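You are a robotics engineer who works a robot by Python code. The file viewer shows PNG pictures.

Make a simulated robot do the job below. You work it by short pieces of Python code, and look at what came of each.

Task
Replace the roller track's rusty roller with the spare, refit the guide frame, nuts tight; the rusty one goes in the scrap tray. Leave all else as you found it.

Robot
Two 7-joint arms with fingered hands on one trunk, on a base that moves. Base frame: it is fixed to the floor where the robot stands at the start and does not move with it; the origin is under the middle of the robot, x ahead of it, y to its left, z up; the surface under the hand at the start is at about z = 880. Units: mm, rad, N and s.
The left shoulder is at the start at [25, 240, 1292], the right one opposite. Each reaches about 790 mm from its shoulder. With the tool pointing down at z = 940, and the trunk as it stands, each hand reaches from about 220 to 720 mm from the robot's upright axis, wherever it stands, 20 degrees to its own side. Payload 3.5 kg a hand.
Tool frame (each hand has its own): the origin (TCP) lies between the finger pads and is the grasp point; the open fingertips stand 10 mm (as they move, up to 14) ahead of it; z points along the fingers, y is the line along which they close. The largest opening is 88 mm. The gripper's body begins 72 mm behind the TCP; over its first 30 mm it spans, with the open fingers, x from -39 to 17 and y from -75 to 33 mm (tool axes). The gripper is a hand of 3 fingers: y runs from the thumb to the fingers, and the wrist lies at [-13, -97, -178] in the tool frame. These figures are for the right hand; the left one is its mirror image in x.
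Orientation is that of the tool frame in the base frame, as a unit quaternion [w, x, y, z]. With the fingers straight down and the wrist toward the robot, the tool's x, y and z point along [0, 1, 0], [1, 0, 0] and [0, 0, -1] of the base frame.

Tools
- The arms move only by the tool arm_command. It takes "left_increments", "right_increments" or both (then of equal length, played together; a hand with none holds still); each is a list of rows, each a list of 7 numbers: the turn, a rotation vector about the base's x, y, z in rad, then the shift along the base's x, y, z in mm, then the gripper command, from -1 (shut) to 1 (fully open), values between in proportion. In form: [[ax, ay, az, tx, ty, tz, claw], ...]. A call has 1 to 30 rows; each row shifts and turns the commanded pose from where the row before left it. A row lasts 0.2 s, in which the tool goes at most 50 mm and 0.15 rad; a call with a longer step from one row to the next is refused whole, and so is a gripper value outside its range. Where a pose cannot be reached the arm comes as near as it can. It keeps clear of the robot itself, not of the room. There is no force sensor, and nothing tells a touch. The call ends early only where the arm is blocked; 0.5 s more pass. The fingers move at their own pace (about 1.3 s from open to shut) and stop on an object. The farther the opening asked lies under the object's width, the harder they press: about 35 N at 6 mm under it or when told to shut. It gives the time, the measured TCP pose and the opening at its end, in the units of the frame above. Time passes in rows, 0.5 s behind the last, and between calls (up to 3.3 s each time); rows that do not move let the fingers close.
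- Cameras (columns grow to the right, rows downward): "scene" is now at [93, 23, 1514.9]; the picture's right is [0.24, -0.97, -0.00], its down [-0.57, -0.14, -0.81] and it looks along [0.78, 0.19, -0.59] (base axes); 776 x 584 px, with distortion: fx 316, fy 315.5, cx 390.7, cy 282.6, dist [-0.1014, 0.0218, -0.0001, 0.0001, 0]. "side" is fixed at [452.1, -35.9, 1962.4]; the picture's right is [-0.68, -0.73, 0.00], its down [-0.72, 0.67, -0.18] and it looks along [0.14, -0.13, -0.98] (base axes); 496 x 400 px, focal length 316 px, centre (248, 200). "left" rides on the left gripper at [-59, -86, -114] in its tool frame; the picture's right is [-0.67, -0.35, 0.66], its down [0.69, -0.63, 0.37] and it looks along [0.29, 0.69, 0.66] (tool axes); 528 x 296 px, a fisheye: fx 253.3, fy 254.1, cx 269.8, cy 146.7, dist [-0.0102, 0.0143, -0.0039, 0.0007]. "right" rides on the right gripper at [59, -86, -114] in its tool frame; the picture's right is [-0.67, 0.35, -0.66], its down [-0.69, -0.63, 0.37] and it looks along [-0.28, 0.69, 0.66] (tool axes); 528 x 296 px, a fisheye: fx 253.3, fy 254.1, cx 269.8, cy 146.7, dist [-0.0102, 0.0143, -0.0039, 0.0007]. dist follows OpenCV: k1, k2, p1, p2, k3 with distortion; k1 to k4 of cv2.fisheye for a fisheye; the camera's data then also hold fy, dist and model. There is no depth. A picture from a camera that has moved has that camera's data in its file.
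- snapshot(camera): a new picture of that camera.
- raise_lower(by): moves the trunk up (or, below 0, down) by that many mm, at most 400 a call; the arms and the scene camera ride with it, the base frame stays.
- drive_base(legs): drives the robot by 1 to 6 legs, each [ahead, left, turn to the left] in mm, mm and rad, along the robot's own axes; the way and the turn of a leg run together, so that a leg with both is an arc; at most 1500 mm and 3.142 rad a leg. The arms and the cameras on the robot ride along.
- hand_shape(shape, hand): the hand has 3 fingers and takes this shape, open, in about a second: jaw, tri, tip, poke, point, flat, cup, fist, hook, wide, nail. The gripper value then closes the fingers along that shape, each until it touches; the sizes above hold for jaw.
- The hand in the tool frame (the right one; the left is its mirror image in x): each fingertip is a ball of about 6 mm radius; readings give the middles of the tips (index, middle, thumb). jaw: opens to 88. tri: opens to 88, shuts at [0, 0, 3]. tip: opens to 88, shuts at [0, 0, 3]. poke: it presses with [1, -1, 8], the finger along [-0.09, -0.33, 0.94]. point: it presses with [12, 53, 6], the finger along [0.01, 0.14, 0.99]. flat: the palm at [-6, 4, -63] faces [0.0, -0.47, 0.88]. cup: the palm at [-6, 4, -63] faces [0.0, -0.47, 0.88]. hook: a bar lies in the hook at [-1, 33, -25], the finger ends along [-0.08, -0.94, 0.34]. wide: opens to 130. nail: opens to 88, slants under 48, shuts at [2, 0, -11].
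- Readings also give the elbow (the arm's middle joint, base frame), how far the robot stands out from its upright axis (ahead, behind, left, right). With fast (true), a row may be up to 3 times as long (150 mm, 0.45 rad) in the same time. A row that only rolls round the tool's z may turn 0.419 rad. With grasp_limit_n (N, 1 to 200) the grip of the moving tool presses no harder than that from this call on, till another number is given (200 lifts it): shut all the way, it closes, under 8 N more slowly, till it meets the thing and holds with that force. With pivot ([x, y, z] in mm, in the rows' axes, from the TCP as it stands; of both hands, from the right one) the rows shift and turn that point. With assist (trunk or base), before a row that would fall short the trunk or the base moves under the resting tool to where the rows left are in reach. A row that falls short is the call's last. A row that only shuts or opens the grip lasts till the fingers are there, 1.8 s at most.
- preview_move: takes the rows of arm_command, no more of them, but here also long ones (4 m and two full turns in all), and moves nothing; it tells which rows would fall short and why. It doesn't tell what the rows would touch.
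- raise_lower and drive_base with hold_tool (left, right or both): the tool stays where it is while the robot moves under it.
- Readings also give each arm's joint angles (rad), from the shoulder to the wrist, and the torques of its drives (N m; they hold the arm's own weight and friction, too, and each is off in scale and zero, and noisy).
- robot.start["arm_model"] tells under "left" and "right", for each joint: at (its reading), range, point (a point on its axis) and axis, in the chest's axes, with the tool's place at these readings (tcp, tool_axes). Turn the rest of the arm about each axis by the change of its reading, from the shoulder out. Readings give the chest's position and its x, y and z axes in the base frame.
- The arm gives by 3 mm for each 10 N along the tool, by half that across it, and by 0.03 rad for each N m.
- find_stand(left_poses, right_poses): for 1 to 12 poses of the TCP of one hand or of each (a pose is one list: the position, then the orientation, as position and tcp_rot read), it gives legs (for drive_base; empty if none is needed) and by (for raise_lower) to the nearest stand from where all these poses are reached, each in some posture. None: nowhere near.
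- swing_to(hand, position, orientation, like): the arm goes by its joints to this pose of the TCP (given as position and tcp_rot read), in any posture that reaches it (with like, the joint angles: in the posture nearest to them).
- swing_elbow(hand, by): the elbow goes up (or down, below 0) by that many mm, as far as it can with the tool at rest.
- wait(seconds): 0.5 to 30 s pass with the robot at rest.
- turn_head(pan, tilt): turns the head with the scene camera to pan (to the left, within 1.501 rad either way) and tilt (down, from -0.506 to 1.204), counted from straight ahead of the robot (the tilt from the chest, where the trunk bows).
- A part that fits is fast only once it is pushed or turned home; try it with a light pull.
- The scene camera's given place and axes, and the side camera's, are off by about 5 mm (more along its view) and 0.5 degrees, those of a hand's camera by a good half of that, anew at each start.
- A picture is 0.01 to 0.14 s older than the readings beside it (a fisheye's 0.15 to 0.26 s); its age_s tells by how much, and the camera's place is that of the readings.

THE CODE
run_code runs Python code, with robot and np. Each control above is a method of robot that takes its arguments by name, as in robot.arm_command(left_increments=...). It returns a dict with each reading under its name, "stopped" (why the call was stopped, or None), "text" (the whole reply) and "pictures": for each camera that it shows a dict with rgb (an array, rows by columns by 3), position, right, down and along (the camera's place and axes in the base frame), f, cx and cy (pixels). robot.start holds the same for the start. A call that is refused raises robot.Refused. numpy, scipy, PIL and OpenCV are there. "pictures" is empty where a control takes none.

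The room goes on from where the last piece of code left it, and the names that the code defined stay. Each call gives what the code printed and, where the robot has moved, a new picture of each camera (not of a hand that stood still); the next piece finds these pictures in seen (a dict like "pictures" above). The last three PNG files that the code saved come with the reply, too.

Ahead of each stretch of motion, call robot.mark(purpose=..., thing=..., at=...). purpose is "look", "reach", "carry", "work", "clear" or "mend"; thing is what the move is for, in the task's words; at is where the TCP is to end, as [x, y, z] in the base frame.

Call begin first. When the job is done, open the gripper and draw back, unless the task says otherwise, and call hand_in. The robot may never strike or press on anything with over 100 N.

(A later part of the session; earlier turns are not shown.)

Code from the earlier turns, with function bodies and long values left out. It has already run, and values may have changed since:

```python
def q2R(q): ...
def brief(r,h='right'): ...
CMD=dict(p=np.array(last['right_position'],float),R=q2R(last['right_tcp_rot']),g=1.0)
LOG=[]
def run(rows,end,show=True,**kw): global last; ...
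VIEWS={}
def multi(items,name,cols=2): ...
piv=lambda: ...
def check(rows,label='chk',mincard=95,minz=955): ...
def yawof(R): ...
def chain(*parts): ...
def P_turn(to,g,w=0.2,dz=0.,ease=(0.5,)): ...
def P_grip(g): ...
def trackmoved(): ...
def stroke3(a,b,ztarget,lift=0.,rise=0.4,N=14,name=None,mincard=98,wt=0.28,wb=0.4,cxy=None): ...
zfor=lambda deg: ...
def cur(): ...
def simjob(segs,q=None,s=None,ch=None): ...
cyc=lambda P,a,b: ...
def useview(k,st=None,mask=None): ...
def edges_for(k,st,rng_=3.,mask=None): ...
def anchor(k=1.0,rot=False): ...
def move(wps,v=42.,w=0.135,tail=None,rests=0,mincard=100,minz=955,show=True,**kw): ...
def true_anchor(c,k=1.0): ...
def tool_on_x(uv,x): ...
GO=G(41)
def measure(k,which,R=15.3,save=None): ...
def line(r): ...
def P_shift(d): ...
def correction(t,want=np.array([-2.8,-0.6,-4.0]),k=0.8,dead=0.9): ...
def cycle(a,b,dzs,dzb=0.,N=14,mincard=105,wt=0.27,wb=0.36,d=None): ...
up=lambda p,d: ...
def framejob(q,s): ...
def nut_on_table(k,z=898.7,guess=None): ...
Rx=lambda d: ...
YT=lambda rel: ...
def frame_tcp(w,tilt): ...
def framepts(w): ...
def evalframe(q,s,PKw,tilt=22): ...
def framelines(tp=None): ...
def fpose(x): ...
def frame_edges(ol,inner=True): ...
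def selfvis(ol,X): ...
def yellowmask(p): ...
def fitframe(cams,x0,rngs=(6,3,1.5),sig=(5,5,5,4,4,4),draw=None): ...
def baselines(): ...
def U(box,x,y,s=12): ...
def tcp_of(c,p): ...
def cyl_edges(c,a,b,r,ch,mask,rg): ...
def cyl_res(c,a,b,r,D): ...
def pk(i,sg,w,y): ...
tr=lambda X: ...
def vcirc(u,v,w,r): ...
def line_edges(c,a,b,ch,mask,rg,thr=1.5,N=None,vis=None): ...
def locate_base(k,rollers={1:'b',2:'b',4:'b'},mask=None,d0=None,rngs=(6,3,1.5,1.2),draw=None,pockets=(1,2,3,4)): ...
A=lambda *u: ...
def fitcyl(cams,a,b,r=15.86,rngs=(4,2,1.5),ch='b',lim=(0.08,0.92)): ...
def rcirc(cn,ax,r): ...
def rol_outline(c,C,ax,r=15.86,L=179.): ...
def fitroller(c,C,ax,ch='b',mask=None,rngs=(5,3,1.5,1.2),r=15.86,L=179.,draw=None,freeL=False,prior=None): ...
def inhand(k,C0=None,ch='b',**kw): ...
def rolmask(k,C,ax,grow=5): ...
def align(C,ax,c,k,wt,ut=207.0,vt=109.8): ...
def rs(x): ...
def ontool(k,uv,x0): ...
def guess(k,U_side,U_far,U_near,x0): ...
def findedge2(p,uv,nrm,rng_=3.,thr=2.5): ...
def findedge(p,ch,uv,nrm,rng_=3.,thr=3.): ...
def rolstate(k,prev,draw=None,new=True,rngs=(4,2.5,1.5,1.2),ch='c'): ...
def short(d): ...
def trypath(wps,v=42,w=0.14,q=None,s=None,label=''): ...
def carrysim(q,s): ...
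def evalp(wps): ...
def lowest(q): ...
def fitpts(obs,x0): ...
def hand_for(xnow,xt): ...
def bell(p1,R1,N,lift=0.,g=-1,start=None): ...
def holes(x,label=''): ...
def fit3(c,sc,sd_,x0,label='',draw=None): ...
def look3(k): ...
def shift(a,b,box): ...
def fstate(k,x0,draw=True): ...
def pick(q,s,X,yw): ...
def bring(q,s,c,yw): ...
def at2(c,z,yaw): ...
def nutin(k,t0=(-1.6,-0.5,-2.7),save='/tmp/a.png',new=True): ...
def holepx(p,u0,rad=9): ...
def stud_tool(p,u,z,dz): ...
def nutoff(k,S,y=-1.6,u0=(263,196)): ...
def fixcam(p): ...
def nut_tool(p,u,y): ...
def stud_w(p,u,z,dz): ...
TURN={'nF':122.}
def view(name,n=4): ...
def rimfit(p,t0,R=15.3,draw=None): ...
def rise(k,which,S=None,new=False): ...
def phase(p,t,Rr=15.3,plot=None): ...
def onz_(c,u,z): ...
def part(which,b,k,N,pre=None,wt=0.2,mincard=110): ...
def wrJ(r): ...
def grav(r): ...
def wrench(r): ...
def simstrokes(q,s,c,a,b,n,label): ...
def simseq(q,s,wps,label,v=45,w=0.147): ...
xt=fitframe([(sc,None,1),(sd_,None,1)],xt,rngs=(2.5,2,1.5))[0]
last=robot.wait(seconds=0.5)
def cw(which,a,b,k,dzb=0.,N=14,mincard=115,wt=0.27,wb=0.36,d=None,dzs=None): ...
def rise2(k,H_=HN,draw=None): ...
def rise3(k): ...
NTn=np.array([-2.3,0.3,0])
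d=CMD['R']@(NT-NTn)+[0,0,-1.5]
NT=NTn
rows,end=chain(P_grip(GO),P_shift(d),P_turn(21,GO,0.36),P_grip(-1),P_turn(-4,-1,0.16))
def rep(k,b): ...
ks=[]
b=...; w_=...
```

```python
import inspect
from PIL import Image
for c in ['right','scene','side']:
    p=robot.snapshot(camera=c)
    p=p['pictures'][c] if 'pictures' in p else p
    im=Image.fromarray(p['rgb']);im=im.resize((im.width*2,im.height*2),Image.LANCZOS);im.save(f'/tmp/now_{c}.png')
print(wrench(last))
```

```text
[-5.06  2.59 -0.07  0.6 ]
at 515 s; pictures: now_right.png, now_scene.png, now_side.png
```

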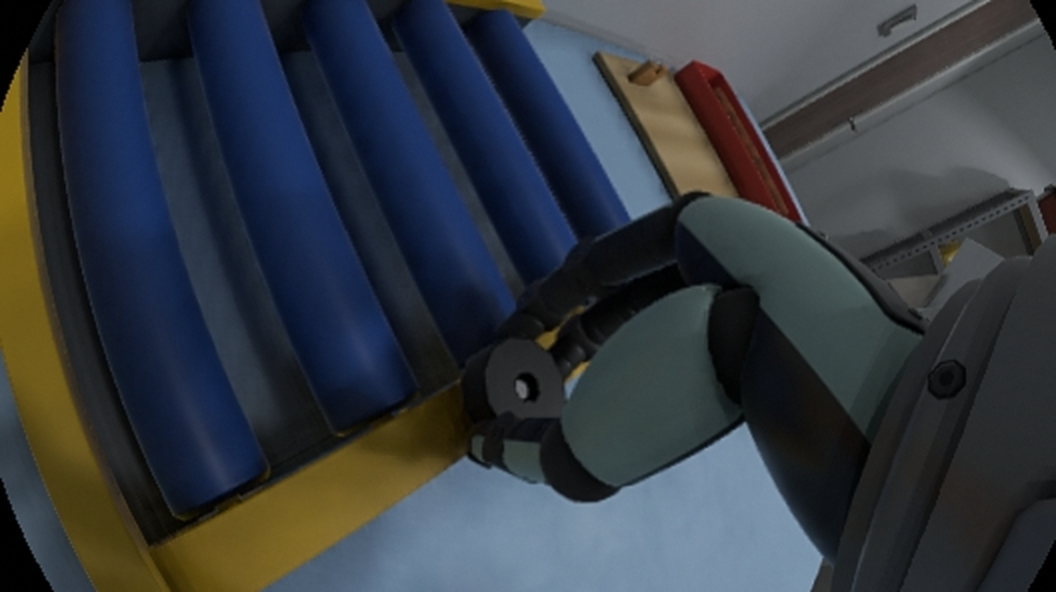

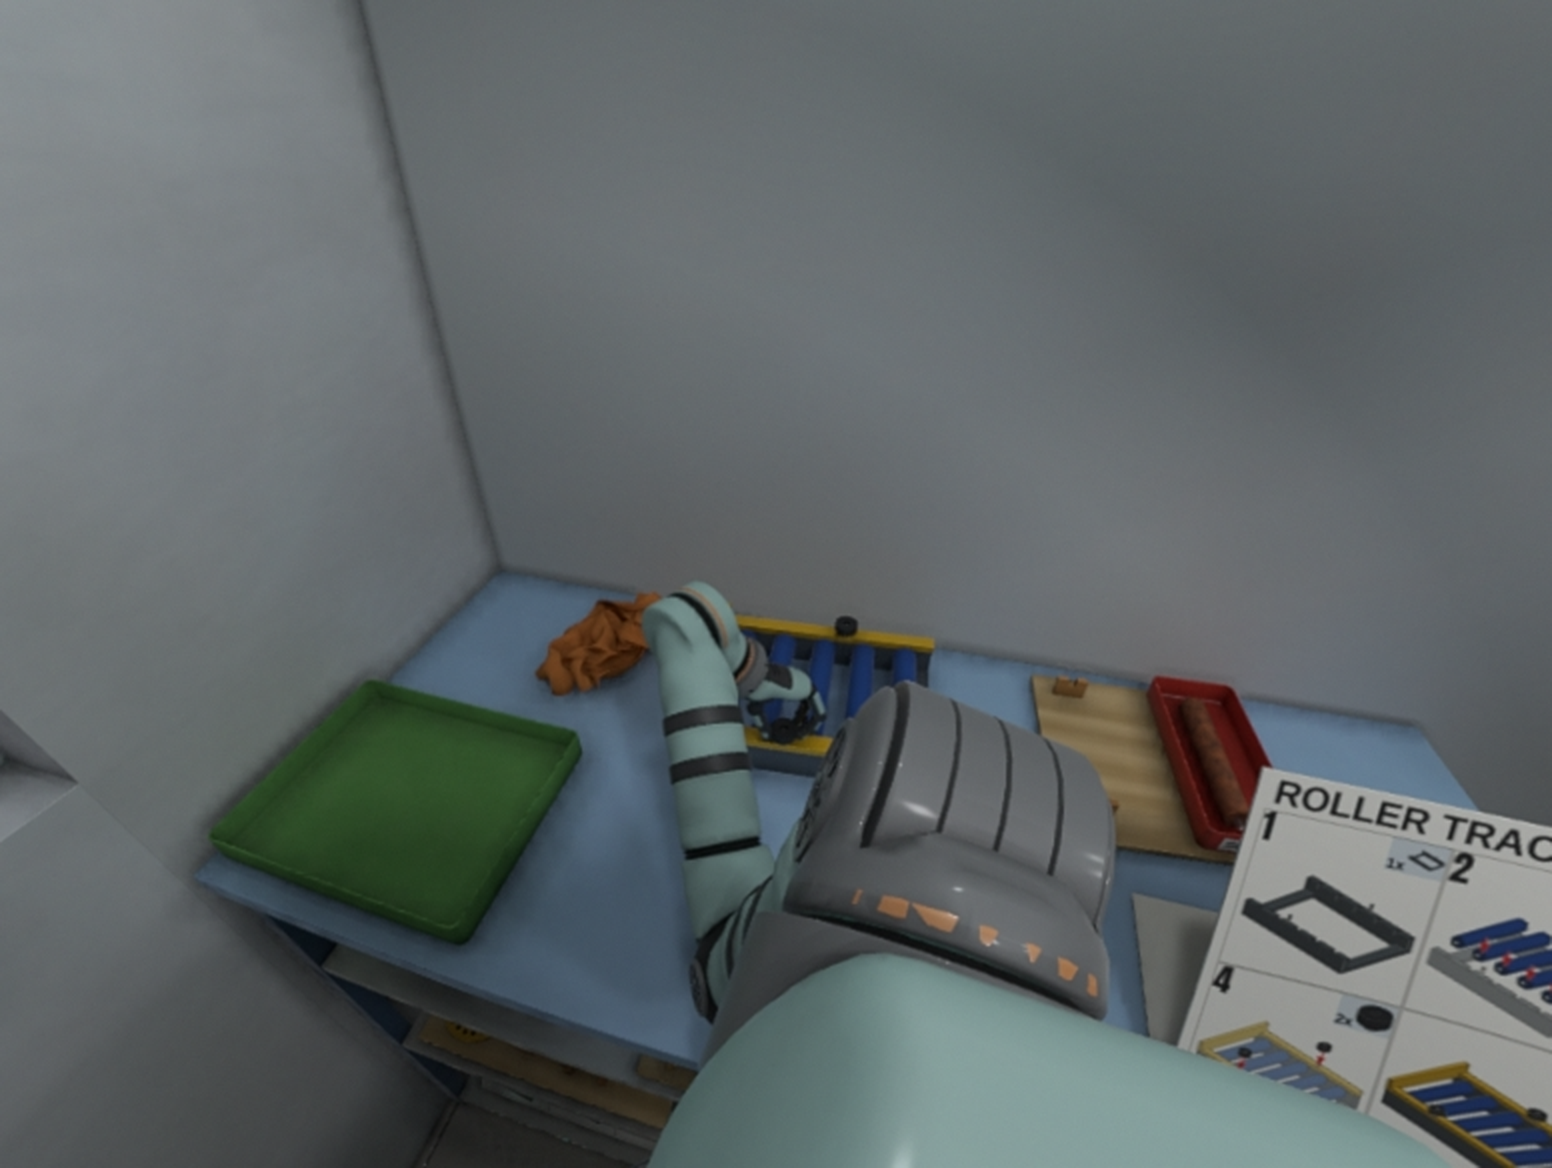

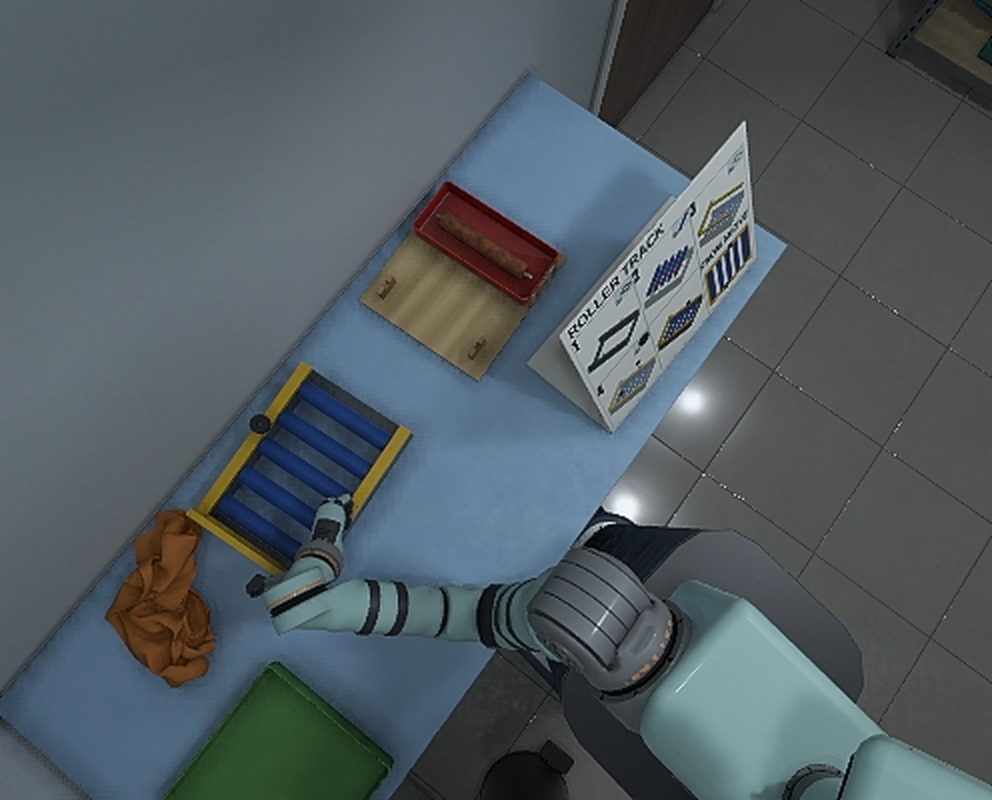

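```python
print(TURN)
robot.mark(purpose='work',thing='nut on the near stud',at=[613.6,150.6,948.4])
o=part('nN',-79,'t1',35,mincard=108,wt=0.1)
print(wrench(last))
```

```text
{'nF': np.float64(1638.0), 'nN': np.float64(1580.0)}
  chk card 355 elbow zmin 1010 elbow0 [ 342.   66. 1010.] elbow1 [ 339.   87. 1019.] limit margin j6 0.18
t1 turned 1591 t 516 err [1.7 0.4 6.2] yaw -78.5 gap 17.4 elbow [ 335.   92. 1020.] tau567 [-1.33, -1.15, 0.44] [[6.7, 16.0, 2.5], [-11.0, 16.8, 2.5], [-3.5, -18.6, 0.5]] 
     lag 0.47 rise 0.1 dark 0.76 [-3.1 -0.6 -3.3] phase world (np.float64(23.0), np.float64(0.62)) in hand 11.5
[-5.08  3.16 -0.1   0.71]
at 516 s; pictures: scene, right, side
```

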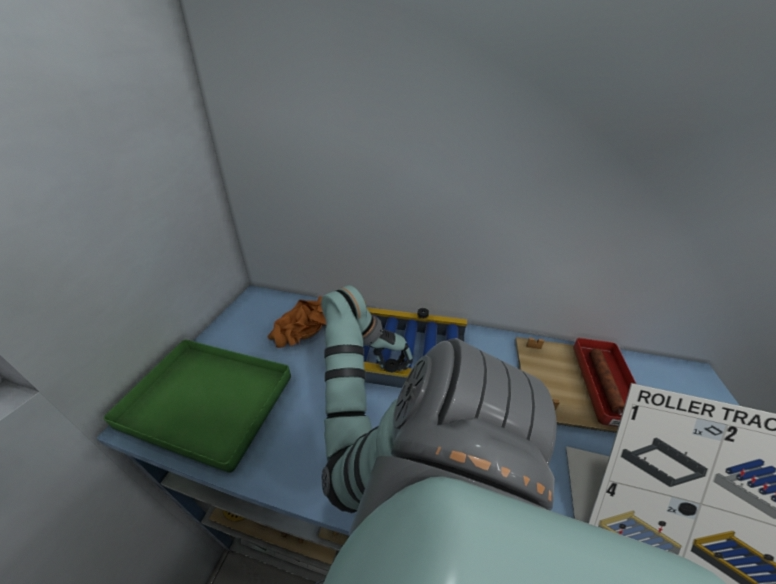

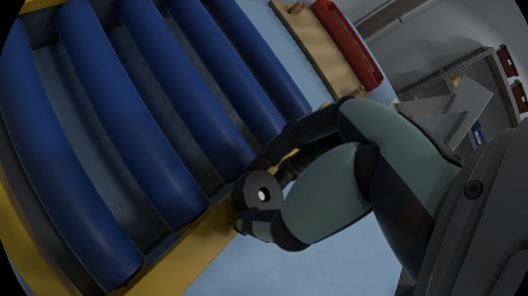

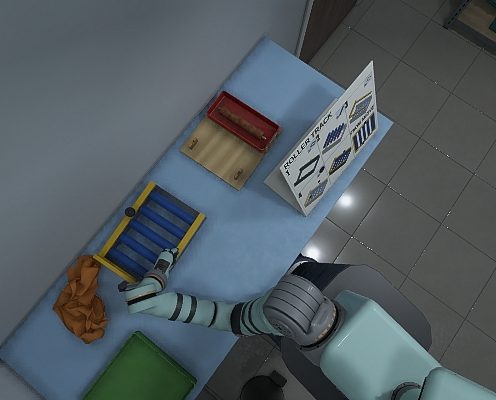

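```python
for i,r in enumerate(LOG):
    try:
        R=q2R(r['right_tcp_rot']);p=r['right_position']
        print(i,r['time_s'],p,'yaw %.1f'%yawof(R),'gap',r['right_finger_gap'],'tau7',r['right_joint torques'][6],wrench(r),r['right_fingertips'][2])
    except Exception as e: print(i,e)
print(list(VIEWS.keys()))
```

```text
.4, 2.7]
71 285.0 [548.4, 213.8, 978.6] yaw 89.9 gap 40.1 tau7 0.02 [ 0.04  0.04 -0.    0.05] [-0.4, -25.4, 2.7]
72 286.1 [550.3, 212.7, 979.7] yaw 89.8 gap 40.1 tau7 -0.01 [ 0.4  -0.47  0.02  0.01] [-0.4, -27.1, 2.3]
73 287.6 [415.0, 271.0, 932.0] yaw 89.7 gap 40.1 tau7 -0.05 [ 0.19  0.31 -0.01 -0.04] [-0.4, -27.1, 2.3]
74 289.3 [414.6, 271.7, 899.3] yaw 89.8 gap 40.1 tau7 0.0 [-0.15  0.37 -0.01  0.03] [-0.4, -27.1, 2.3]
75 291.4 [414.5, 271.8, 899.1] yaw 89.7 gap 4.0 tau7 0.02 [ 0.24 -0.36  0.01  0.05] [0.6, -12.3, 1.9]
76 293.2 [432.4, 276.2, 985.8] yaw 89.7 gap 3.4 tau7 0.02 [ 0.09 -0.64  0.02  0.06] [1.1, -11.8, 2.7]
77 297.0 [692.3, 287.1, 980.2] yaw 97.0 gap 3.3 tau7 0.03 [ 0.24 -1.75  0.07  0.09] [-1.7, -12.5, 1.9]
78 301.9 [692.3, 285.9, 973.4] yaw 90.5 gap 3.5 tau7 0.0 [ 0.13 -0.67  0.03  0.03] [-0.1, -11.9, 1.9]
79 303.4 [689.7, 286.3, 964.3] yaw 91.0 gap 3.5 tau7 -0.01 [-0.27 -0.45  0.02  0.03] [-0.1, -11.9, 1.9]
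80 304.9 [692.3, 287.8, 955.0] yaw 91.3 gap 3.5 tau7 0.03 [ 0.44 -0.82  0.03  0.06] [-0.1, -11.9, 1.9]
81 305.9 [691.8, 286.4, 944.5] yaw 91.2 gap 3.5 tau7 0.03 [-0.36 -0.46  0.02  0.09] [-0.1, -11.9, 1.9]
82 308.4 [691.6, 291.2, 975.1] yaw 91.2 gap 39.3 tau7 0.02 [ 0.69 -0.56  0.02  0.04] [-0.6, -26.7, 2.2]
83 311.2 [678.3, 347.1, 915.1] yaw 10.4 gap 43.2 tau7 0.02 [-0.27 -0.64  0.03  0.06] [0.1, -29.0, 2.6]
84 313.3 [676.2, 349.1, 895.3] yaw 10.2 gap 41.3 tau7 0.01 [-0.08 -0.05  0.    0.03] [0.0, -27.2, 2.3]
85 314.9 [677.5, 349.5, 894.6] yaw 10.4 gap 24.6 tau7 0.01 [-0.2  -0.42  0.02  0.04] [0.3, -20.7, 2.9]
86 317.4 [828.9, 143.2, 970.4] yaw 60.0 gap 23.7 tau7 0.01 [-0.6   0.55 -0.02  0.04] [0.1, -21.1, 1.4]
87 318.7 [828.7, 144.3, 969.2] yaw 59.9 gap 23.9 tau7 0.01 [-0.33  0.26 -0.01  0.03] [-0.7, -20.8, 2.6]
88 320.7 [827.0, 144.5, 958.1] yaw 60.1 gap 23.5 tau7 0.05 [ 1.23 -0.45  0.01  0.04] [0.5, -21.1, 2.8]
89 321.7 [827.9, 144.7, 953.9] yaw 60.1 gap 24.2 tau7 0.01 [ 2.16 -2.57  0.09 -0.02] [0.1, -20.3, 1.5]
90 324.1 [832.3, 143.9, 951.4] yaw -61.8 gap 22.6 tau7 -0.07 [-1.76 -4.37  0.18  0.05] [0.7, -19.4, 2.0]
91 330.4 [834.9, 143.5, 951.8] yaw -62.2 gap 24.1 tau7 -0.12 [-4.56 -1.62  0.09  0.05] [0.7, -19.4, 2.0]
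92 337.2 [833.6, 144.0, 951.8] yaw -62.1 gap 24.5 tau7 -0.23 [-6.85 -1.95  0.11  0.  ] [1.5, -18.9, 1.5]
93 343.9 [834.6, 144.3, 954.3] yaw -62.1 gap 24.8 tau7 -0.14 [-7.03 -1.59  0.1   0.12] [0.7, -19.0, 2.4]
94 350.6 [833.9, 144.9, 953.7] yaw -62.2 gap 24.1 tau7 -0.23 [-6.02 -1.69  0.1  -0.03] [1.8, -18.7, 1.6]
95 356.6 [834.4, 145.1, 954.1] yaw -62.1 gap 23.0 tau7 -0.2 [-7.31 -0.63  0.06  0.04] [0.9, -18.5, 1.9]
96 362.9 [833.7, 145.0, 954.2] yaw -62.4 gap 24.1 tau7 -0.15 [-6.32 -0.62  0.06  0.07] [0.9, -18.5, 1.9]
97 369.7 [833.9, 144.0, 952.3] yaw -62.1 gap 23.9 tau7 -0.07 [-1.04 -3.33  0.13  0.01] [-0.2, -20.5, 1.4]
98 376.4 [834.3, 144.2, 951.6] yaw -62.2 gap 22.9 tau7 -0.09 [-4.79 -1.38  0.08  0.1 ] [1.8, -19.5, 2.4]
99 382.6 [834.6, 143.9, 952.2] yaw -62.2 gap 23.2 tau7 0.04 [ 0.44 -2.05  0.08  0.07] [-0.2, -21.1, 1.8]
100 389.4 [832.3, 145.1, 950.3] yaw -62.1 gap 23.2 tau7 0.09 [ 2.15 -0.86  0.02  0.06] [-0.1, -18.9, 2.2]
101 396.0 [832.6, 145.4, 950.4] yaw -62.4 gap 23.1 tau7 -0.04 [-2.19 -2.5   0.11  0.08] [-0.1, -18.9, 2.2]
102 401.2 [830.6, 145.6, 949.2] yaw 21.9 gap 19.4 tau7 -0.06 [-3.13 -1.53  0.08  0.07] [0.1, -19.4, 1.8]
103 402.7 [832.4, 146.0, 950.6] yaw -20.1 gap 18.8 tau7 0.07 [-3.36 -1.9   0.09  0.25] [-3.5, -20.3, 1.7]
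104 404.2 [835.6, 141.2, 948.3] yaw -62.6 gap 12.7 tau7 -0.16 [-2.98 -7.16  0.29  0.02] [11.0, 3.9, -5.6]
105 407.0 [820.6, 144.9, 964.6] yaw -28.2 gap 40.8 tau7 -0.03 [ 0.19 -0.3   0.01 -0.03] [-0.3, -27.4, 1.6]
106 408.4 [820.5, 145.3, 948.7] yaw -28.4 gap 40.8 tau7 0.07 [ 0.5   0.1  -0.01  0.08] [-0.3, -27.4, 1.6]
107 409.9 [820.6, 145.5, 948.8] yaw -28.5 gap 19.7 tau7 -0.06 [-2.08 -0.56  0.03  0.02] [1.0, -17.9, 1.9]
108 411.4 [822.1, 148.1, 948.3] yaw -49.9 gap 18.1 tau7 -0.04 [-8.94 -1.85  0.12  0.32] [-7.5, -17.4, 1.5]
109 412.4 [823.1, 146.5, 949.0] yaw -55.3 gap 16.6 tau7 0.16 [-6.74  0.05  0.03  0.46] [-7.5, -17.4, 1.5]
110 414.7 [821.5, 144.1, 982.1] yaw -56.4 gap 41.7 tau7 -0.03 [-0.8   0.07  0.    0.  ] [0.2, -27.5, 2.8]
111 417.3 [605.5, 336.0, 919.5] yaw -0.2 gap 43.6 tau7 0.02 [ 0.56  0.15 -0.01  0.01] [0.4, -29.0, 2.3]
112 418.7 [605.2, 336.3, 920.0] yaw -0.2 gap 43.6 tau7 0.01 [ 0.46  0.46 -0.02  0.  ] [0.4, -29.0, 2.3]
113 419.9 [602.2, 334.6, 895.3] yaw -0.2 gap 41.6 tau7 -0.01 [ 0.15 -0.17  0.01 -0.  ] [0.3, -27.5, 3.0]
114 421.4 [602.2, 334.6, 895.3] yaw -0.2 gap 27.0 tau7 -0.02 [ 0.06  0.04 -0.   -0.01] [-0.3, -19.0, 1.7]
115 423.8 [610.9, 149.1, 973.3] yaw 17.5 gap 26.3 tau7 0.03 [-0.14 -0.91  0.04  0.07] [-0.3, -19.0, 1.7]
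116 425.6 [612.8, 149.8, 960.9] yaw 17.4 gap 26.3 tau7 -0.04 [ 0.1   0.82 -0.03 -0.05] [-0.3, -19.0, 1.7]
117 426.3 [610.9, 148.3, 955.4] yaw 17.5 gap 26.3 tau7 -0.02 [-0.16 -0.54  0.02  0.  ] [-0.3, -19.0, 1.7]
118 428.5 [611.0, 148.1, 954.9] yaw -92.2 gap 25.4 tau7 0.12 [ 1.65  3.07 -0.13  0.06] [-0.9, -20.1, 2.2]
119 434.8 [615.9, 149.2, 952.5] yaw -92.8 gap 24.3 tau7 -0.05 [-2.75  1.53 -0.05  0.03] [1.1, -19.6, 2.0]
120 440.8 [615.9, 149.3, 952.9] yaw -94.4 gap 25.3 tau7 0.07 [-0.47  3.93 -0.15  0.07] [0.4, -19.6, 2.2]
121 446.8 [616.0, 148.9, 953.0] yaw -94.7 gap 23.3 tau7 0.19 [ 1.87  4.21 -0.17  0.13] [0.1, -20.3, 1.6]
122 453.1 [614.4, 148.8, 952.8] yaw -94.4 gap 24.0 tau7 0.16 [ 3.44  4.14 -0.18  0.03] [-1.6, -19.1, 3.1]
123 459.4 [616.4, 149.3, 953.8] yaw -94.5 gap 23.4 tau7 -0.03 [-2.24  2.89 -0.1   0.02] [0.4, -18.4, 2.7]
124 465.7 [615.7, 148.6, 953.4] yaw -94.5 gap 24.0 tau7 0.09 [ 0.77  4.49 -0.18  0.04] [-1.4, -19.9, 3.3]
125 471.8 [615.9, 148.5, 953.1] yaw -94.5 gap 25.0 tau7 0.13 [ 2.17  3.93 -0.16  0.04] [0.3, -19.1, 1.9]
126 477.8 [614.1, 148.9, 953.0] yaw -94.2 gap 24.2 tau7 0.13 [ 3.68  2.4  -0.11  0.01] [-0.6, -19.6, 1.6]
127 484.1 [615.3, 149.9, 952.7] yaw -94.5 gap 23.9 tau7 -0.01 [-0.72  2.85 -0.11 -0.01] [0.6, -18.8, 3.2]
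128 490.3 [615.3, 149.6, 952.4] yaw -94.8 gap 21.8 tau7 0.04 [-1.97  4.76 -0.17  0.07] [-1.0, -18.5, 3.2]
129 496.6 [614.6, 149.1, 950.3] yaw -94.9 gap 23.2 tau7 0.12 [ 1.41  3.52 -0.14  0.06] [-1.4, -20.8, 1.9]
130 502.1 [613.5, 150.7, 949.9] yaw -18.9 gap 23.5 tau7 -0.07 [-0.83  0.89 -0.03 -0.06] [0.4, -18.8, 2.0]
131 503.6 [613.7, 150.2, 950.2] yaw -56.7 gap 22.9 tau7 -0.03 [-2.49  1.16 -0.03  0.05] [1.6, -19.4, 2.3]
132 505.0 [616.4, 148.9, 950.8] yaw -94.8 gap 23.0 tau7 0.02 [-1.03  1.17 -0.04  0.06] [1.6, -19.4, 2.3]
133 510.4 [611.5, 148.6, 948.8] yaw -4.6 gap 20.9 tau7 0.02 [-2.37  0.44 -0.01  0.12] [-1.3, -17.8, 1.8]
134 511.5 [612.0, 150.5, 949.4] yaw -26.2 gap 20.4 tau7 0.01 [-4.83 -0.32  0.04  0.21] [-1.3, -17.8, 1.8]
135 512.7 [612.3, 150.7, 949.4] yaw -40.3 gap 18.4 tau7 0.08 [-3.38  1.89 -0.06  0.21] [-2.7, -18.1, 2.6]
136 513.8 [612.2, 151.0, 948.5] yaw -54.0 gap 18.0 tau7 0.21 [-4.52  2.17 -0.06  0.41] [-2.1, -17.2, 2.3]
137 514.9 [613.6, 150.6, 948.4] yaw -67.7 gap 18.0 tau7 0.35 [-5.06  2.59 -0.07  0.6 ] [-2.8, -18.1, 2.1]
138 515.7 [616.7, 149.7, 949.2] yaw -78.5 gap 17.4 tau7 0.44 [-5.08  3.16 -0.1   0.71] [-3.5, -18.6, 0.5]
['v1', 'v2', 'v3', 'v4', 'v5', 'v6', 'v7', 'v8', 'v9', 'n0', 'n1', 'n2', 'n3', 'n3b', 'n5', 'n7', 'n7b', 'n9', 'n_up', 'n_down', 'n_down2', 'n_rel', 'f0', 'f1', 'f2', 'f3', 'f40', 'f41', 'f50', 'f51', 'f52', 'f53', 'f60', 'f61', 'f62', 'f63', 'f7', 'f8', 'f_down', 'f_rel', 'g0', 'g1', 'g2', 'g3', 'g4', 'g5', 'g6', 'g7', 'r0', 'r1', 'r2', 'r3', 't0', 't1', 's0', 's1', 's2', 's3', 's4', 's5', 's6', 's7', 's8', 's9', 's10', 'h0', 'h1', 'h2', 'h3', 'h4', 'h5', 'h6_0', 'h6_1', 'h6_2', 'h7', 'h8', 'h9', 'h10', 'm0', 'm1', 'm2', 'm3', 'm4', 'm5', 'm6', 'm7', 'm8', 'm9', 'm10', 'm11', 'm12', 'm13', 'm14', 'm15', 'm16', 'm17', 'm18a', 'm18b',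 'm18c', 'm19', 'm20a', 'm20b', 'm20c', 'k0', 'k1', 'k2', 'k3', 'k4', 'k5', 'k6', 'k7', 'k8', 'k9', 'k10', 'k11', 'k12', 'k13', 'k14', 'k15', 'k16', 'k17a', 'k17b', 'k17c', 'k18a', 'k18b', 'k190', 'k191', 'k192']
at 516 s; pictures: none, as the robot has not moved
```

```python
for i,r in enumerate(LOG[:52]):
    try:
        R=q2R(r['right_tcp_rot']);p=r['right_position']
        print(i,r['time_s'],p,'yaw %.1f'%yawof(R),'gap',r['right_finger_gap'],wrench(r),r['right_fingertips'][2])
    except Exception as e: print(i,e)
for k in ['n0','n1','n2','n3','f0','f1','f2','f3','m18a','m18b','m18c','m19','m20a','m20b','m20c']:
    p=VIEWS[k];print(k,p['tcp'],round(yawof(p['R']),1),[kk for kk in p.keys()] if k=='n0' else '')
```

```text
0 19.7 [642.4, 168.9, 1000.8] yaw -15.3 gap 58.9 [-0.12  0.43 -0.02 -0.03] [-0.4, -37.0, 2.0]
1 21.9 [624.7, 148.4, 977.9] yaw -65.1 gap 55.2 [ 0.18  0.24 -0.01 -0.06] [0.5, -35.3, 1.7]
2 23.0 [624.5, 148.1, 949.9] yaw -65.0 gap 45.6 [ 0.83  0.55 -0.03  0.01] [0.0, -29.2, 2.4]
3 25.2 [624.3, 147.4, 948.6] yaw -65.1 gap 20.8 [-0.75  0.16 -0.    0.  ] [-0.6, -19.1, 1.4]
4 28.7 [620.4, 146.7, 950.4] yaw 79.9 gap 19.8 [-1.36 -3.05  0.13  0.05] [0.6, -17.9, 1.7]
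5 30.1 [621.1, 147.0, 948.9] yaw 79.8 gap 45.8 [-0.17  0.22 -0.01  0.03] [-0.4, -30.4, 1.6]
6 33.6 [624.3, 147.5, 949.7] yaw -64.9 gap 46.0 [ 0.84  0.61 -0.03 -0.09] [-0.4, -30.4, 1.6]
7 38.8 [621.1, 149.9, 950.7] yaw 25.0 gap 19.2 [-4.72  1.27 -0.02  0.07] [7.2, -15.5, 2.2]
8 46.1 [621.6, 150.2, 951.9] yaw 24.9 gap 24.4 [-1.65  1.36 -0.04  0.03] [0.6, -20.2, 2.1]
9 52.6 [621.1, 150.5, 952.3] yaw 25.3 gap 24.3 [-1.25  0.19 -0.    0.02] [0.6, -19.0, 1.7]
10 59.2 [622.8, 148.9, 951.8] yaw 25.3 gap 24.2 [-1.78  1.56 -0.05  0.01] [0.5, -19.3, 1.4]
11 65.6 [622.3, 149.5, 953.4] yaw 25.3 gap 23.0 [-1.06  3.59 -0.13 -0.08] [0.5, -18.6, 2.6]
12 72.5 [621.8, 149.8, 953.9] yaw 25.3 gap 24.5 [-2.65 -0.74  0.04 -0.04] [-0.7, -18.1, 1.9]
13 78.4 [619.8, 149.3, 956.2] yaw 24.5 gap 24.2 [-3.15 -1.56  0.08 -0.04] [1.7, -19.0, 2.4]
14 79.1 [620.7, 149.2, 956.4] yaw 24.5 gap 24.5 [-2.97  2.4  -0.08 -0.06] [1.7, -19.0, 2.4]
15 85.2 [622.8, 148.4, 954.3] yaw 24.1 gap 22.3 [-0.99  0.76 -0.02 -0.07] [0.3, -17.9, 2.7]
16 91.3 [620.6, 151.4, 956.1] yaw 24.4 gap 22.3 [-1.55  2.3  -0.08  0.03] [1.1, -18.6, 1.7]
17 97.8 [620.3, 151.8, 956.4] yaw 24.3 gap 22.6 [-3.57 -2.4   0.11 -0.04] [0.4, -19.3, 2.3]
18 104.0 [621.0, 151.2, 956.6] yaw 24.5 gap 23.5 [-2.1  -2.27  0.1   0.05] [0.2, -19.6, 2.5]
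19 104.5 [621.4, 150.4, 957.9] yaw 24.6 gap 23.2 [-1.83  0.91 -0.03  0.06] [0.2, -19.6, 2.5]
20 110.5 [621.5, 147.5, 957.9] yaw 24.1 gap 24.4 [-0.79 -3.12  0.12  0.13] [-0.3, -20.4, 2.0]
21 116.7 [621.1, 148.3, 962.1] yaw 24.5 gap 24.5 [ 0.09 -0.75  0.03  0.07] [1.2, -19.8, 2.8]
22 118.2 [621.2, 149.4, 984.7] yaw 24.4 gap 24.5 [-0.02 -0.81  0.03  0.06] [1.2, -19.8, 2.8]
23 120.3 [602.5, 336.2, 898.9] yaw 10.0 gap 23.6 [ 0.24  0.5  -0.02  0.02] [0.1, -19.0, 2.3]
24 121.0 [603.4, 335.1, 895.0] yaw 10.0 gap 23.6 [-0.14 -0.64  0.03  0.03] [0.1, -19.0, 2.3]
25 122.4 [603.4, 335.1, 894.6] yaw 10.0 gap 45.5 [ 0.1   0.09 -0.   -0.  ] [-0.5, -30.4, 2.7]
26 125.4 [834.4, 144.3, 972.4] yaw -61.4 gap 46.0 [ 0.64  0.34 -0.02 -0.03] [-0.5, -30.4, 2.7]
27 127.0 [832.3, 144.1, 948.8] yaw -61.4 gap 44.6 [-0.81 -0.71  0.03  0.04] [0.2, -29.3, 2.7]
28 131.5 [827.2, 143.3, 951.3] yaw 62.1 gap 21.8 [ 0.69 -0.26  0.01  0.04] [0.3, -17.4, 2.3]
29 134.9 [831.3, 144.6, 949.2] yaw -61.7 gap 41.2 [ 0.09 -0.23  0.01 -0.05] [0.3, -27.1, 1.3]
30 141.3 [833.8, 142.9, 950.3] yaw -61.6 gap 39.1 [-0.28 -0.41  0.02 -0.03] [-0.2, -28.4, 2.9]
31 147.4 [831.4, 145.4, 950.5] yaw -61.4 gap 40.7 [ 0.4   0.2  -0.01 -0.  ] [-0.2, -26.5, 2.1]
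32 153.4 [831.1, 145.2, 950.2] yaw -61.4 gap 41.2 [ 0.31  0.23 -0.01 -0.04] [-0.2, -26.5, 2.1]
33 159.9 [831.5, 145.4, 950.4] yaw -61.5 gap 41.1 [-0.79 -0.3   0.02  0.02] [-0.2, -26.5, 2.1]
34 166.2 [831.4, 144.9, 950.0] yaw -61.2 gap 41.6 [-0.04 -0.12  0.   -0.03] [0.6, -27.2, 2.7]
35 172.4 [830.9, 145.1, 950.0] yaw -61.4 gap 40.6 [ 0.29 -0.02 -0.   -0.07] [-0.3, -26.2, 3.0]
36 178.7 [831.6, 145.3, 951.1] yaw -61.2 gap 40.8 [ 0.01 -0.18  0.01 -0.03] [0.7, -26.5, 2.3]
37 184.9 [832.7, 144.8, 950.4] yaw -61.2 gap 40.7 [-0.05 -0.02  0.    0.01] [0.3, -27.7, 2.9]
38 191.4 [832.3, 145.0, 950.7] yaw -61.6 gap 40.6 [ 0.09 -0.11  0.   -0.04] [0.3, -27.7, 2.9]
39 197.4 [832.6, 145.1, 950.1] yaw -61.2 gap 41.5 [-0.75 -0.    0.    0.02] [0.2, -28.1, 2.6]
40 201.4 [825.7, 142.8, 954.3] yaw 62.7 gap 24.3 [-4.17  8.82 -0.32 -0.01] [2.5, -18.2, 1.9]
41 208.5 [827.1, 144.5, 958.6] yaw 62.4 gap 23.9 [-1.15  3.88 -0.14 -0.02] [0.4, -18.5, 2.3]
42 212.4 [673.5, 353.2, 893.5] yaw 10.9 gap 22.5 [ 0.06  0.04 -0.    0.07] [0.7, -18.1, 2.1]
43 213.9 [673.1, 352.0, 891.3] yaw 10.9 gap 44.0 [ 0.05 -0.06  0.    0.01] [0.4, -29.0, 3.0]
44 217.4 [692.1, 286.3, 970.1] yaw 89.9 gap 39.7 [-0.15 -0.18  0.01  0.08] [-0.6, -26.1, 1.7]
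45 221.1 [691.3, 285.8, 943.7] yaw 89.9 gap 6.4 [ 0.06 -0.34  0.01  0.04] [0.2, -10.9, 2.0]
46 222.6 [692.1, 285.4, 952.7] yaw 90.1 gap 5.4 [ 0.23 -1.49  0.06  0.13] [0.2, -10.9, 2.0]
47 224.0 [691.8, 286.1, 962.0] yaw 90.0 gap 5.5 [-0.56 -0.89  0.04  0.09] [0.2, -9.9, 1.7]
48 225.8 [691.8, 285.2, 984.2] yaw 89.9 gap 5.5 [ 0.61 -0.85  0.03  0.02] [-0.4, -10.6, 1.9]
49 229.7 [415.1, 271.0, 903.6] yaw 89.9 gap 5.5 [ 0.01 -0.39  0.02  0.08] [0.7, -10.9, 2.2]
50 231.3 [414.3, 272.8, 899.5] yaw 89.9 gap 5.5 [ 0.46 -0.63  0.02  0.04] [0.7, -10.9, 2.2]
51 232.8 [412.8, 273.0, 897.4] yaw 89.9 gap 40.6 [ 0.01 -0.11  0.    0.01] [-0.4, -27.2, 1.9]
n0 [622.8 148.9 951.8] 25.3 ['position', 'right', 'down', 'along', 'f', 'cx', 'cy', 'fy', 'dist', 'model', 'age_s', 'rgb', 'tcp', 'R', 'tips', 'cmd']
n1 [622.3 149.5 953.4] 25.3 
n2 [621.8 149.8 953.9] 25.3 
n3 [619.8 149.3 956.2] 24.5 
f0 [834.4 144.3 972.4] -61.4 
f1 [832.3 144.1 948.8] -61.4 
f2 [827.2 143.3 951.3] 62.1 
f3 [831.3 144.6 949.2] -61.7 
m18a [830.6 145.6 949.2] 21.9 
m18b [832.4 146.  950.6] -20.1 
m18c [835.6 141.2 948.3] -62.6 
m19 [820.8 144.8 964.3] -28.4 
m20a [820.6 145.5 948.8] -28.5 
m20b [822.1 148.1 948.3] -49.9 
m20c [823.1 146.5 949. ] -55.3
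at 516 s; pictures: none, as the robot has not moved
```

```python
o=part('nN',-87,'t2',35,mincard=108,wt=0.1)
print(wrench(last))
```

```text
chk card 365 elbow zmin 1021 elbow0 [ 336.   96. 1022.] elbow1 [ 336.  111. 1029.] limit margin j6 0.20
Traceback (most recent call last):
  File "code155", line 5, in part
    o=rise(k,which,new=True);ph=phase(VIEWS[k],o[2]);yw=yawof(VIEWS[k]['R'])
  File "code153", line 2, in rise
    p=view(k,5) if new else VIEWS[k];u=holepx(p,(263,197));t,dk=rimfit(p,nut_tool(p,u,circum(p['tips'])[0][1]-0.3))
                                                                ~~~~~~^^^^^^^^^^^^^^^^^^^^^^^^^^^^^^^^^^^^^^^^^^^^^
  File "code152", line 19, in rimfit
    t=least_squares(res,t,loss='cauchy').x
      ~~~~~~~~~~~~~^^^^^^^^^^^^^^^^^^^^^
  File "code152", line 17, in res
    tt=(X[2]-o[2])/Dd[:,2];r.append((np.linalg.norm(o+Dd*tt[:,None]-X,axis=1)-rad)/sg)
                   ~~^^^^^
IndexError: too many indices for array: array is 1-dimensional, but 2 were indexed
at 517 s; pictures: scene, right, side
```

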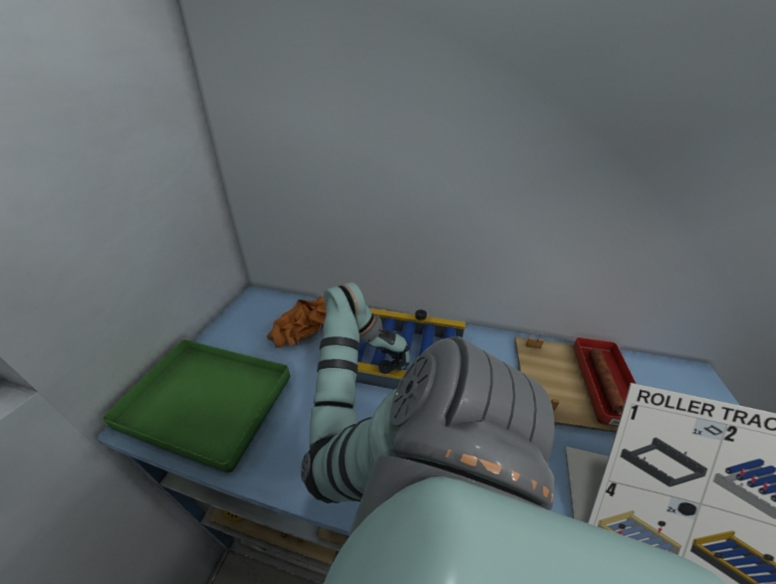

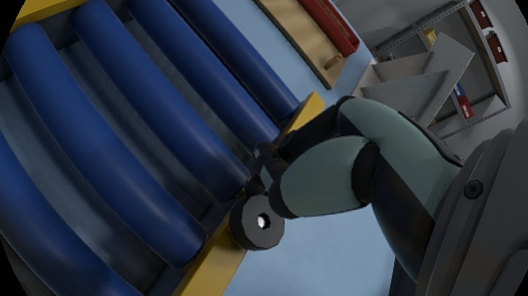

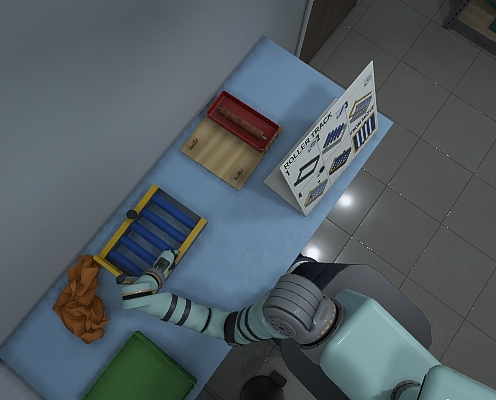

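```python
brief(last);print(CMD,wrench(last))
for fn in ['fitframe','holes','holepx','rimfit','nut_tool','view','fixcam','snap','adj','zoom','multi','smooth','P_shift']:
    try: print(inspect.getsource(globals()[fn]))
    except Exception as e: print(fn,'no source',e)
print(xt)
p=VIEWS['t2'];im=Image.fromarray(np.clip(p['rgb'],0,255).astype(np.uint8)).crop((190,110,340,280)).resize((900,1020),Image.LANCZOS);im=Image.fromarray((255*(np.asarray(im)/255.)**0.6).astype(np.uint8));im.save('/tmp/z.png')
```

```text
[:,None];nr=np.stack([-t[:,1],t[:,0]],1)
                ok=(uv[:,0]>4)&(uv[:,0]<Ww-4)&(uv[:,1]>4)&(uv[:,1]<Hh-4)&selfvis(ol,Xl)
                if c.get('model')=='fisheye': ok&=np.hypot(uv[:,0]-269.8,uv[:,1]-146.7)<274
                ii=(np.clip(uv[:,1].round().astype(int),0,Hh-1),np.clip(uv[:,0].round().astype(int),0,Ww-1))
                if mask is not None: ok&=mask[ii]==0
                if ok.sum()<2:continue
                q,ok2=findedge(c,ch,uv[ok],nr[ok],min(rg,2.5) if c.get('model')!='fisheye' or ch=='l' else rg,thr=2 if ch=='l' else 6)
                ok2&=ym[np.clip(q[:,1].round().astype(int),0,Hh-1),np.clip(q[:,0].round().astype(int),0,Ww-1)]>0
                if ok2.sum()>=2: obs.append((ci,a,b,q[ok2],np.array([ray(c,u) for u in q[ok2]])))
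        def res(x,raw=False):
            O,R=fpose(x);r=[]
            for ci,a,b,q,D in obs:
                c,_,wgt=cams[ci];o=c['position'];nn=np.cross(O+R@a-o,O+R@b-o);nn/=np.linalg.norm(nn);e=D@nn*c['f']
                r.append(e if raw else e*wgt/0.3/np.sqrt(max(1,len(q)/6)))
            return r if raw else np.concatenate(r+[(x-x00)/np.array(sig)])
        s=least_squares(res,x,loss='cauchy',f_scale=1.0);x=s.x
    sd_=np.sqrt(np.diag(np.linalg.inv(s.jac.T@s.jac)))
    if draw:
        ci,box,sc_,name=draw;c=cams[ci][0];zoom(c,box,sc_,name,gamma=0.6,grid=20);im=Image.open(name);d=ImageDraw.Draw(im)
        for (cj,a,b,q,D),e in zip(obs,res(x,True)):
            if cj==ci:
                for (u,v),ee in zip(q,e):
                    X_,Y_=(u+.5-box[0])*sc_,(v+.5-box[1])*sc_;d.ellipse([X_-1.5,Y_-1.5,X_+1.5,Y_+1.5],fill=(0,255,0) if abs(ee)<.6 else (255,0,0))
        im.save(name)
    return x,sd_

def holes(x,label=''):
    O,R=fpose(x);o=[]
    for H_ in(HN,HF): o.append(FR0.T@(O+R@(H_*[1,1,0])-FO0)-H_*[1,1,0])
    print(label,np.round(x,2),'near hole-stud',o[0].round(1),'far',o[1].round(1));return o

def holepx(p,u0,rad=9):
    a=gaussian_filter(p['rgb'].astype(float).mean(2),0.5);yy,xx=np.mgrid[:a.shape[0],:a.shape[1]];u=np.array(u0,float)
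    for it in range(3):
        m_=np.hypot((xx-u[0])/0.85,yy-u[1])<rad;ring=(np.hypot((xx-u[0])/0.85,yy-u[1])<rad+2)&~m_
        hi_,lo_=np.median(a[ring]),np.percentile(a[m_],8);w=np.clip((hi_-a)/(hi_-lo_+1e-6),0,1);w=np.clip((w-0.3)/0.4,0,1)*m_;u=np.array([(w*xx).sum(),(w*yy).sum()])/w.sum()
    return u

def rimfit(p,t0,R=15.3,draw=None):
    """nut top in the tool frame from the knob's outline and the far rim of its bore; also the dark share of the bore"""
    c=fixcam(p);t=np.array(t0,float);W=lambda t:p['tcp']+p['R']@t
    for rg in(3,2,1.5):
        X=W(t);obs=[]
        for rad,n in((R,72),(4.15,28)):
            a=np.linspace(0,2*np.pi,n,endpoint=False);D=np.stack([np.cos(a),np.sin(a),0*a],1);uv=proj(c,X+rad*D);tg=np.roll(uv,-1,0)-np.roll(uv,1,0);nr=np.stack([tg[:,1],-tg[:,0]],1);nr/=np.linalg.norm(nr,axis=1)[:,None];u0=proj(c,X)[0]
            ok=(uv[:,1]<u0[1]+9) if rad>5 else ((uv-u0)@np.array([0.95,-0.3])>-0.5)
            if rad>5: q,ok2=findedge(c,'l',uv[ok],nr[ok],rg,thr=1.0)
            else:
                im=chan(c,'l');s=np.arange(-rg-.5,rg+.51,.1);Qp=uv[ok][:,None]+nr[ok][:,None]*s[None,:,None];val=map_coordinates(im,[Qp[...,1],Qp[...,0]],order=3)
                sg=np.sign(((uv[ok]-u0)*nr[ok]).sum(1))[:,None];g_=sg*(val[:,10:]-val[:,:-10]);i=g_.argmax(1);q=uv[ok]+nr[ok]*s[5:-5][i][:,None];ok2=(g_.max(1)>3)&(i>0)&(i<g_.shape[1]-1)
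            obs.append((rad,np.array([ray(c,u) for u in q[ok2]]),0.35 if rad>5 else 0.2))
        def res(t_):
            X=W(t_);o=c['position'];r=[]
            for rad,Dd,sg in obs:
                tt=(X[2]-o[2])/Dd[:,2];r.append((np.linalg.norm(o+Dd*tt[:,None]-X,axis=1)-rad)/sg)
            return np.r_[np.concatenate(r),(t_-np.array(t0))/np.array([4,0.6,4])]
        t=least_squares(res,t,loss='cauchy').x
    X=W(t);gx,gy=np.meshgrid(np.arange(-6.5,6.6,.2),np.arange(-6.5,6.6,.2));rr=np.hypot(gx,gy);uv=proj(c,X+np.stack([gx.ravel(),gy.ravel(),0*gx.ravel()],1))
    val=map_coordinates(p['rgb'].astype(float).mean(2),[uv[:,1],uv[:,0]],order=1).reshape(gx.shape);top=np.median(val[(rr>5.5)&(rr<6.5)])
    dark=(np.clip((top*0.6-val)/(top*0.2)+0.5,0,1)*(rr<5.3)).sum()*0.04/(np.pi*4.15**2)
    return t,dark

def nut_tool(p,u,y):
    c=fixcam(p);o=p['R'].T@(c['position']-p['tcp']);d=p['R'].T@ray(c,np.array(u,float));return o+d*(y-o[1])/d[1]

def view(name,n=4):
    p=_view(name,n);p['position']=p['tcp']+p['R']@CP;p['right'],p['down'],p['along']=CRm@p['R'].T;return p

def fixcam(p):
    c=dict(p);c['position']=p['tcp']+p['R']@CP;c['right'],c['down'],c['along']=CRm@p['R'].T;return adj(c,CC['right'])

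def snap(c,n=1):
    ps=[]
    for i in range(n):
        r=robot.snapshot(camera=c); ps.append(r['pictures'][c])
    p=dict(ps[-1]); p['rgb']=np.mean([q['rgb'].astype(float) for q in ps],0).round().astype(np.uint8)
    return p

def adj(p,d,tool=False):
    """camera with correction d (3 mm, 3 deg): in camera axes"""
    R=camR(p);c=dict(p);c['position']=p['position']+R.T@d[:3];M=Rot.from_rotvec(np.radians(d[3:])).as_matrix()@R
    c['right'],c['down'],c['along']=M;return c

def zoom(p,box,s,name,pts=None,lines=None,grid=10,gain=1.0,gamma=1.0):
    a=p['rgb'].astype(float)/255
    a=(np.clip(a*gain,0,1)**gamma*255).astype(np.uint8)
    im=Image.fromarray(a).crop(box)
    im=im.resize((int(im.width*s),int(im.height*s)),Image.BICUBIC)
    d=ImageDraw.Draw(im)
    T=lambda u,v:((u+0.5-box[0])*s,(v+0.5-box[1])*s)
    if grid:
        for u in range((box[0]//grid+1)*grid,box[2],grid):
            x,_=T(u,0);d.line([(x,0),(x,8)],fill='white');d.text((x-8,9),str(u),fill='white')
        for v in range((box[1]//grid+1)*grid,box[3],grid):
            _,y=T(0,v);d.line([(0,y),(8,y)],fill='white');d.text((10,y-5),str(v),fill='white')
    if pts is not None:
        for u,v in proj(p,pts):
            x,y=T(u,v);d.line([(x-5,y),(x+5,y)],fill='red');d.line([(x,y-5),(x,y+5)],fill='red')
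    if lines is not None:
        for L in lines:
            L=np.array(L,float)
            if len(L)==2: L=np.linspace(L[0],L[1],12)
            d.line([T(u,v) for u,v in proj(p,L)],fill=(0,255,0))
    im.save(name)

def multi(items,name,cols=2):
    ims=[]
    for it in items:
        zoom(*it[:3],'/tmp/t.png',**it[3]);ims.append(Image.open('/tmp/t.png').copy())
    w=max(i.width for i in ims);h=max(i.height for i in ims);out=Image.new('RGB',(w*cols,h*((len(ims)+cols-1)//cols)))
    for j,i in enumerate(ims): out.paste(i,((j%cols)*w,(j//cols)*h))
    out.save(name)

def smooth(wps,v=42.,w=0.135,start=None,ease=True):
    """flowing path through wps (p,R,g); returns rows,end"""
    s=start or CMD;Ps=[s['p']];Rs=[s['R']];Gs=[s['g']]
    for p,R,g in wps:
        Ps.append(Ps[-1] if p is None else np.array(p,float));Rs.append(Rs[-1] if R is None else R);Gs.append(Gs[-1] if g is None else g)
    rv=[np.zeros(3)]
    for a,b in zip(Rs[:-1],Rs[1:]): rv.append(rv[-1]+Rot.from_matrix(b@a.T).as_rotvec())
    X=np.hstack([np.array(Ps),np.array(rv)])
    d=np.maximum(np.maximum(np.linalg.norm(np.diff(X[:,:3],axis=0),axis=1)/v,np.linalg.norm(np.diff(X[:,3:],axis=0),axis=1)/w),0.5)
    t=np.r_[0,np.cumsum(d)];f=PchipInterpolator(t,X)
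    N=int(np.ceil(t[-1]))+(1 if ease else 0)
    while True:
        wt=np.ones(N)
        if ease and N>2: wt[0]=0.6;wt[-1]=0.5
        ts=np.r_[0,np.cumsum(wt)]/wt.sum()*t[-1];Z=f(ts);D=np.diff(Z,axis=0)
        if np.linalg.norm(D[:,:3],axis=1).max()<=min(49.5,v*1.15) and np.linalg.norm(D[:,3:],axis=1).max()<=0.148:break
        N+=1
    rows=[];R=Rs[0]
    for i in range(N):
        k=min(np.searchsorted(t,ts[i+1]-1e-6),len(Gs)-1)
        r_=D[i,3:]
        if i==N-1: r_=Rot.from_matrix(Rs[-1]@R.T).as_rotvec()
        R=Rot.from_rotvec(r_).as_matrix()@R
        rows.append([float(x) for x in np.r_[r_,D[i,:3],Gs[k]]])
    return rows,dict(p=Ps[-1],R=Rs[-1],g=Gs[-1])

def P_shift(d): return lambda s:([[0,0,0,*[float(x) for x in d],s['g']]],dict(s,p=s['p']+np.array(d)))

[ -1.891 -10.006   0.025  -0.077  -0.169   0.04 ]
at 517 s; pictures: z.png
```

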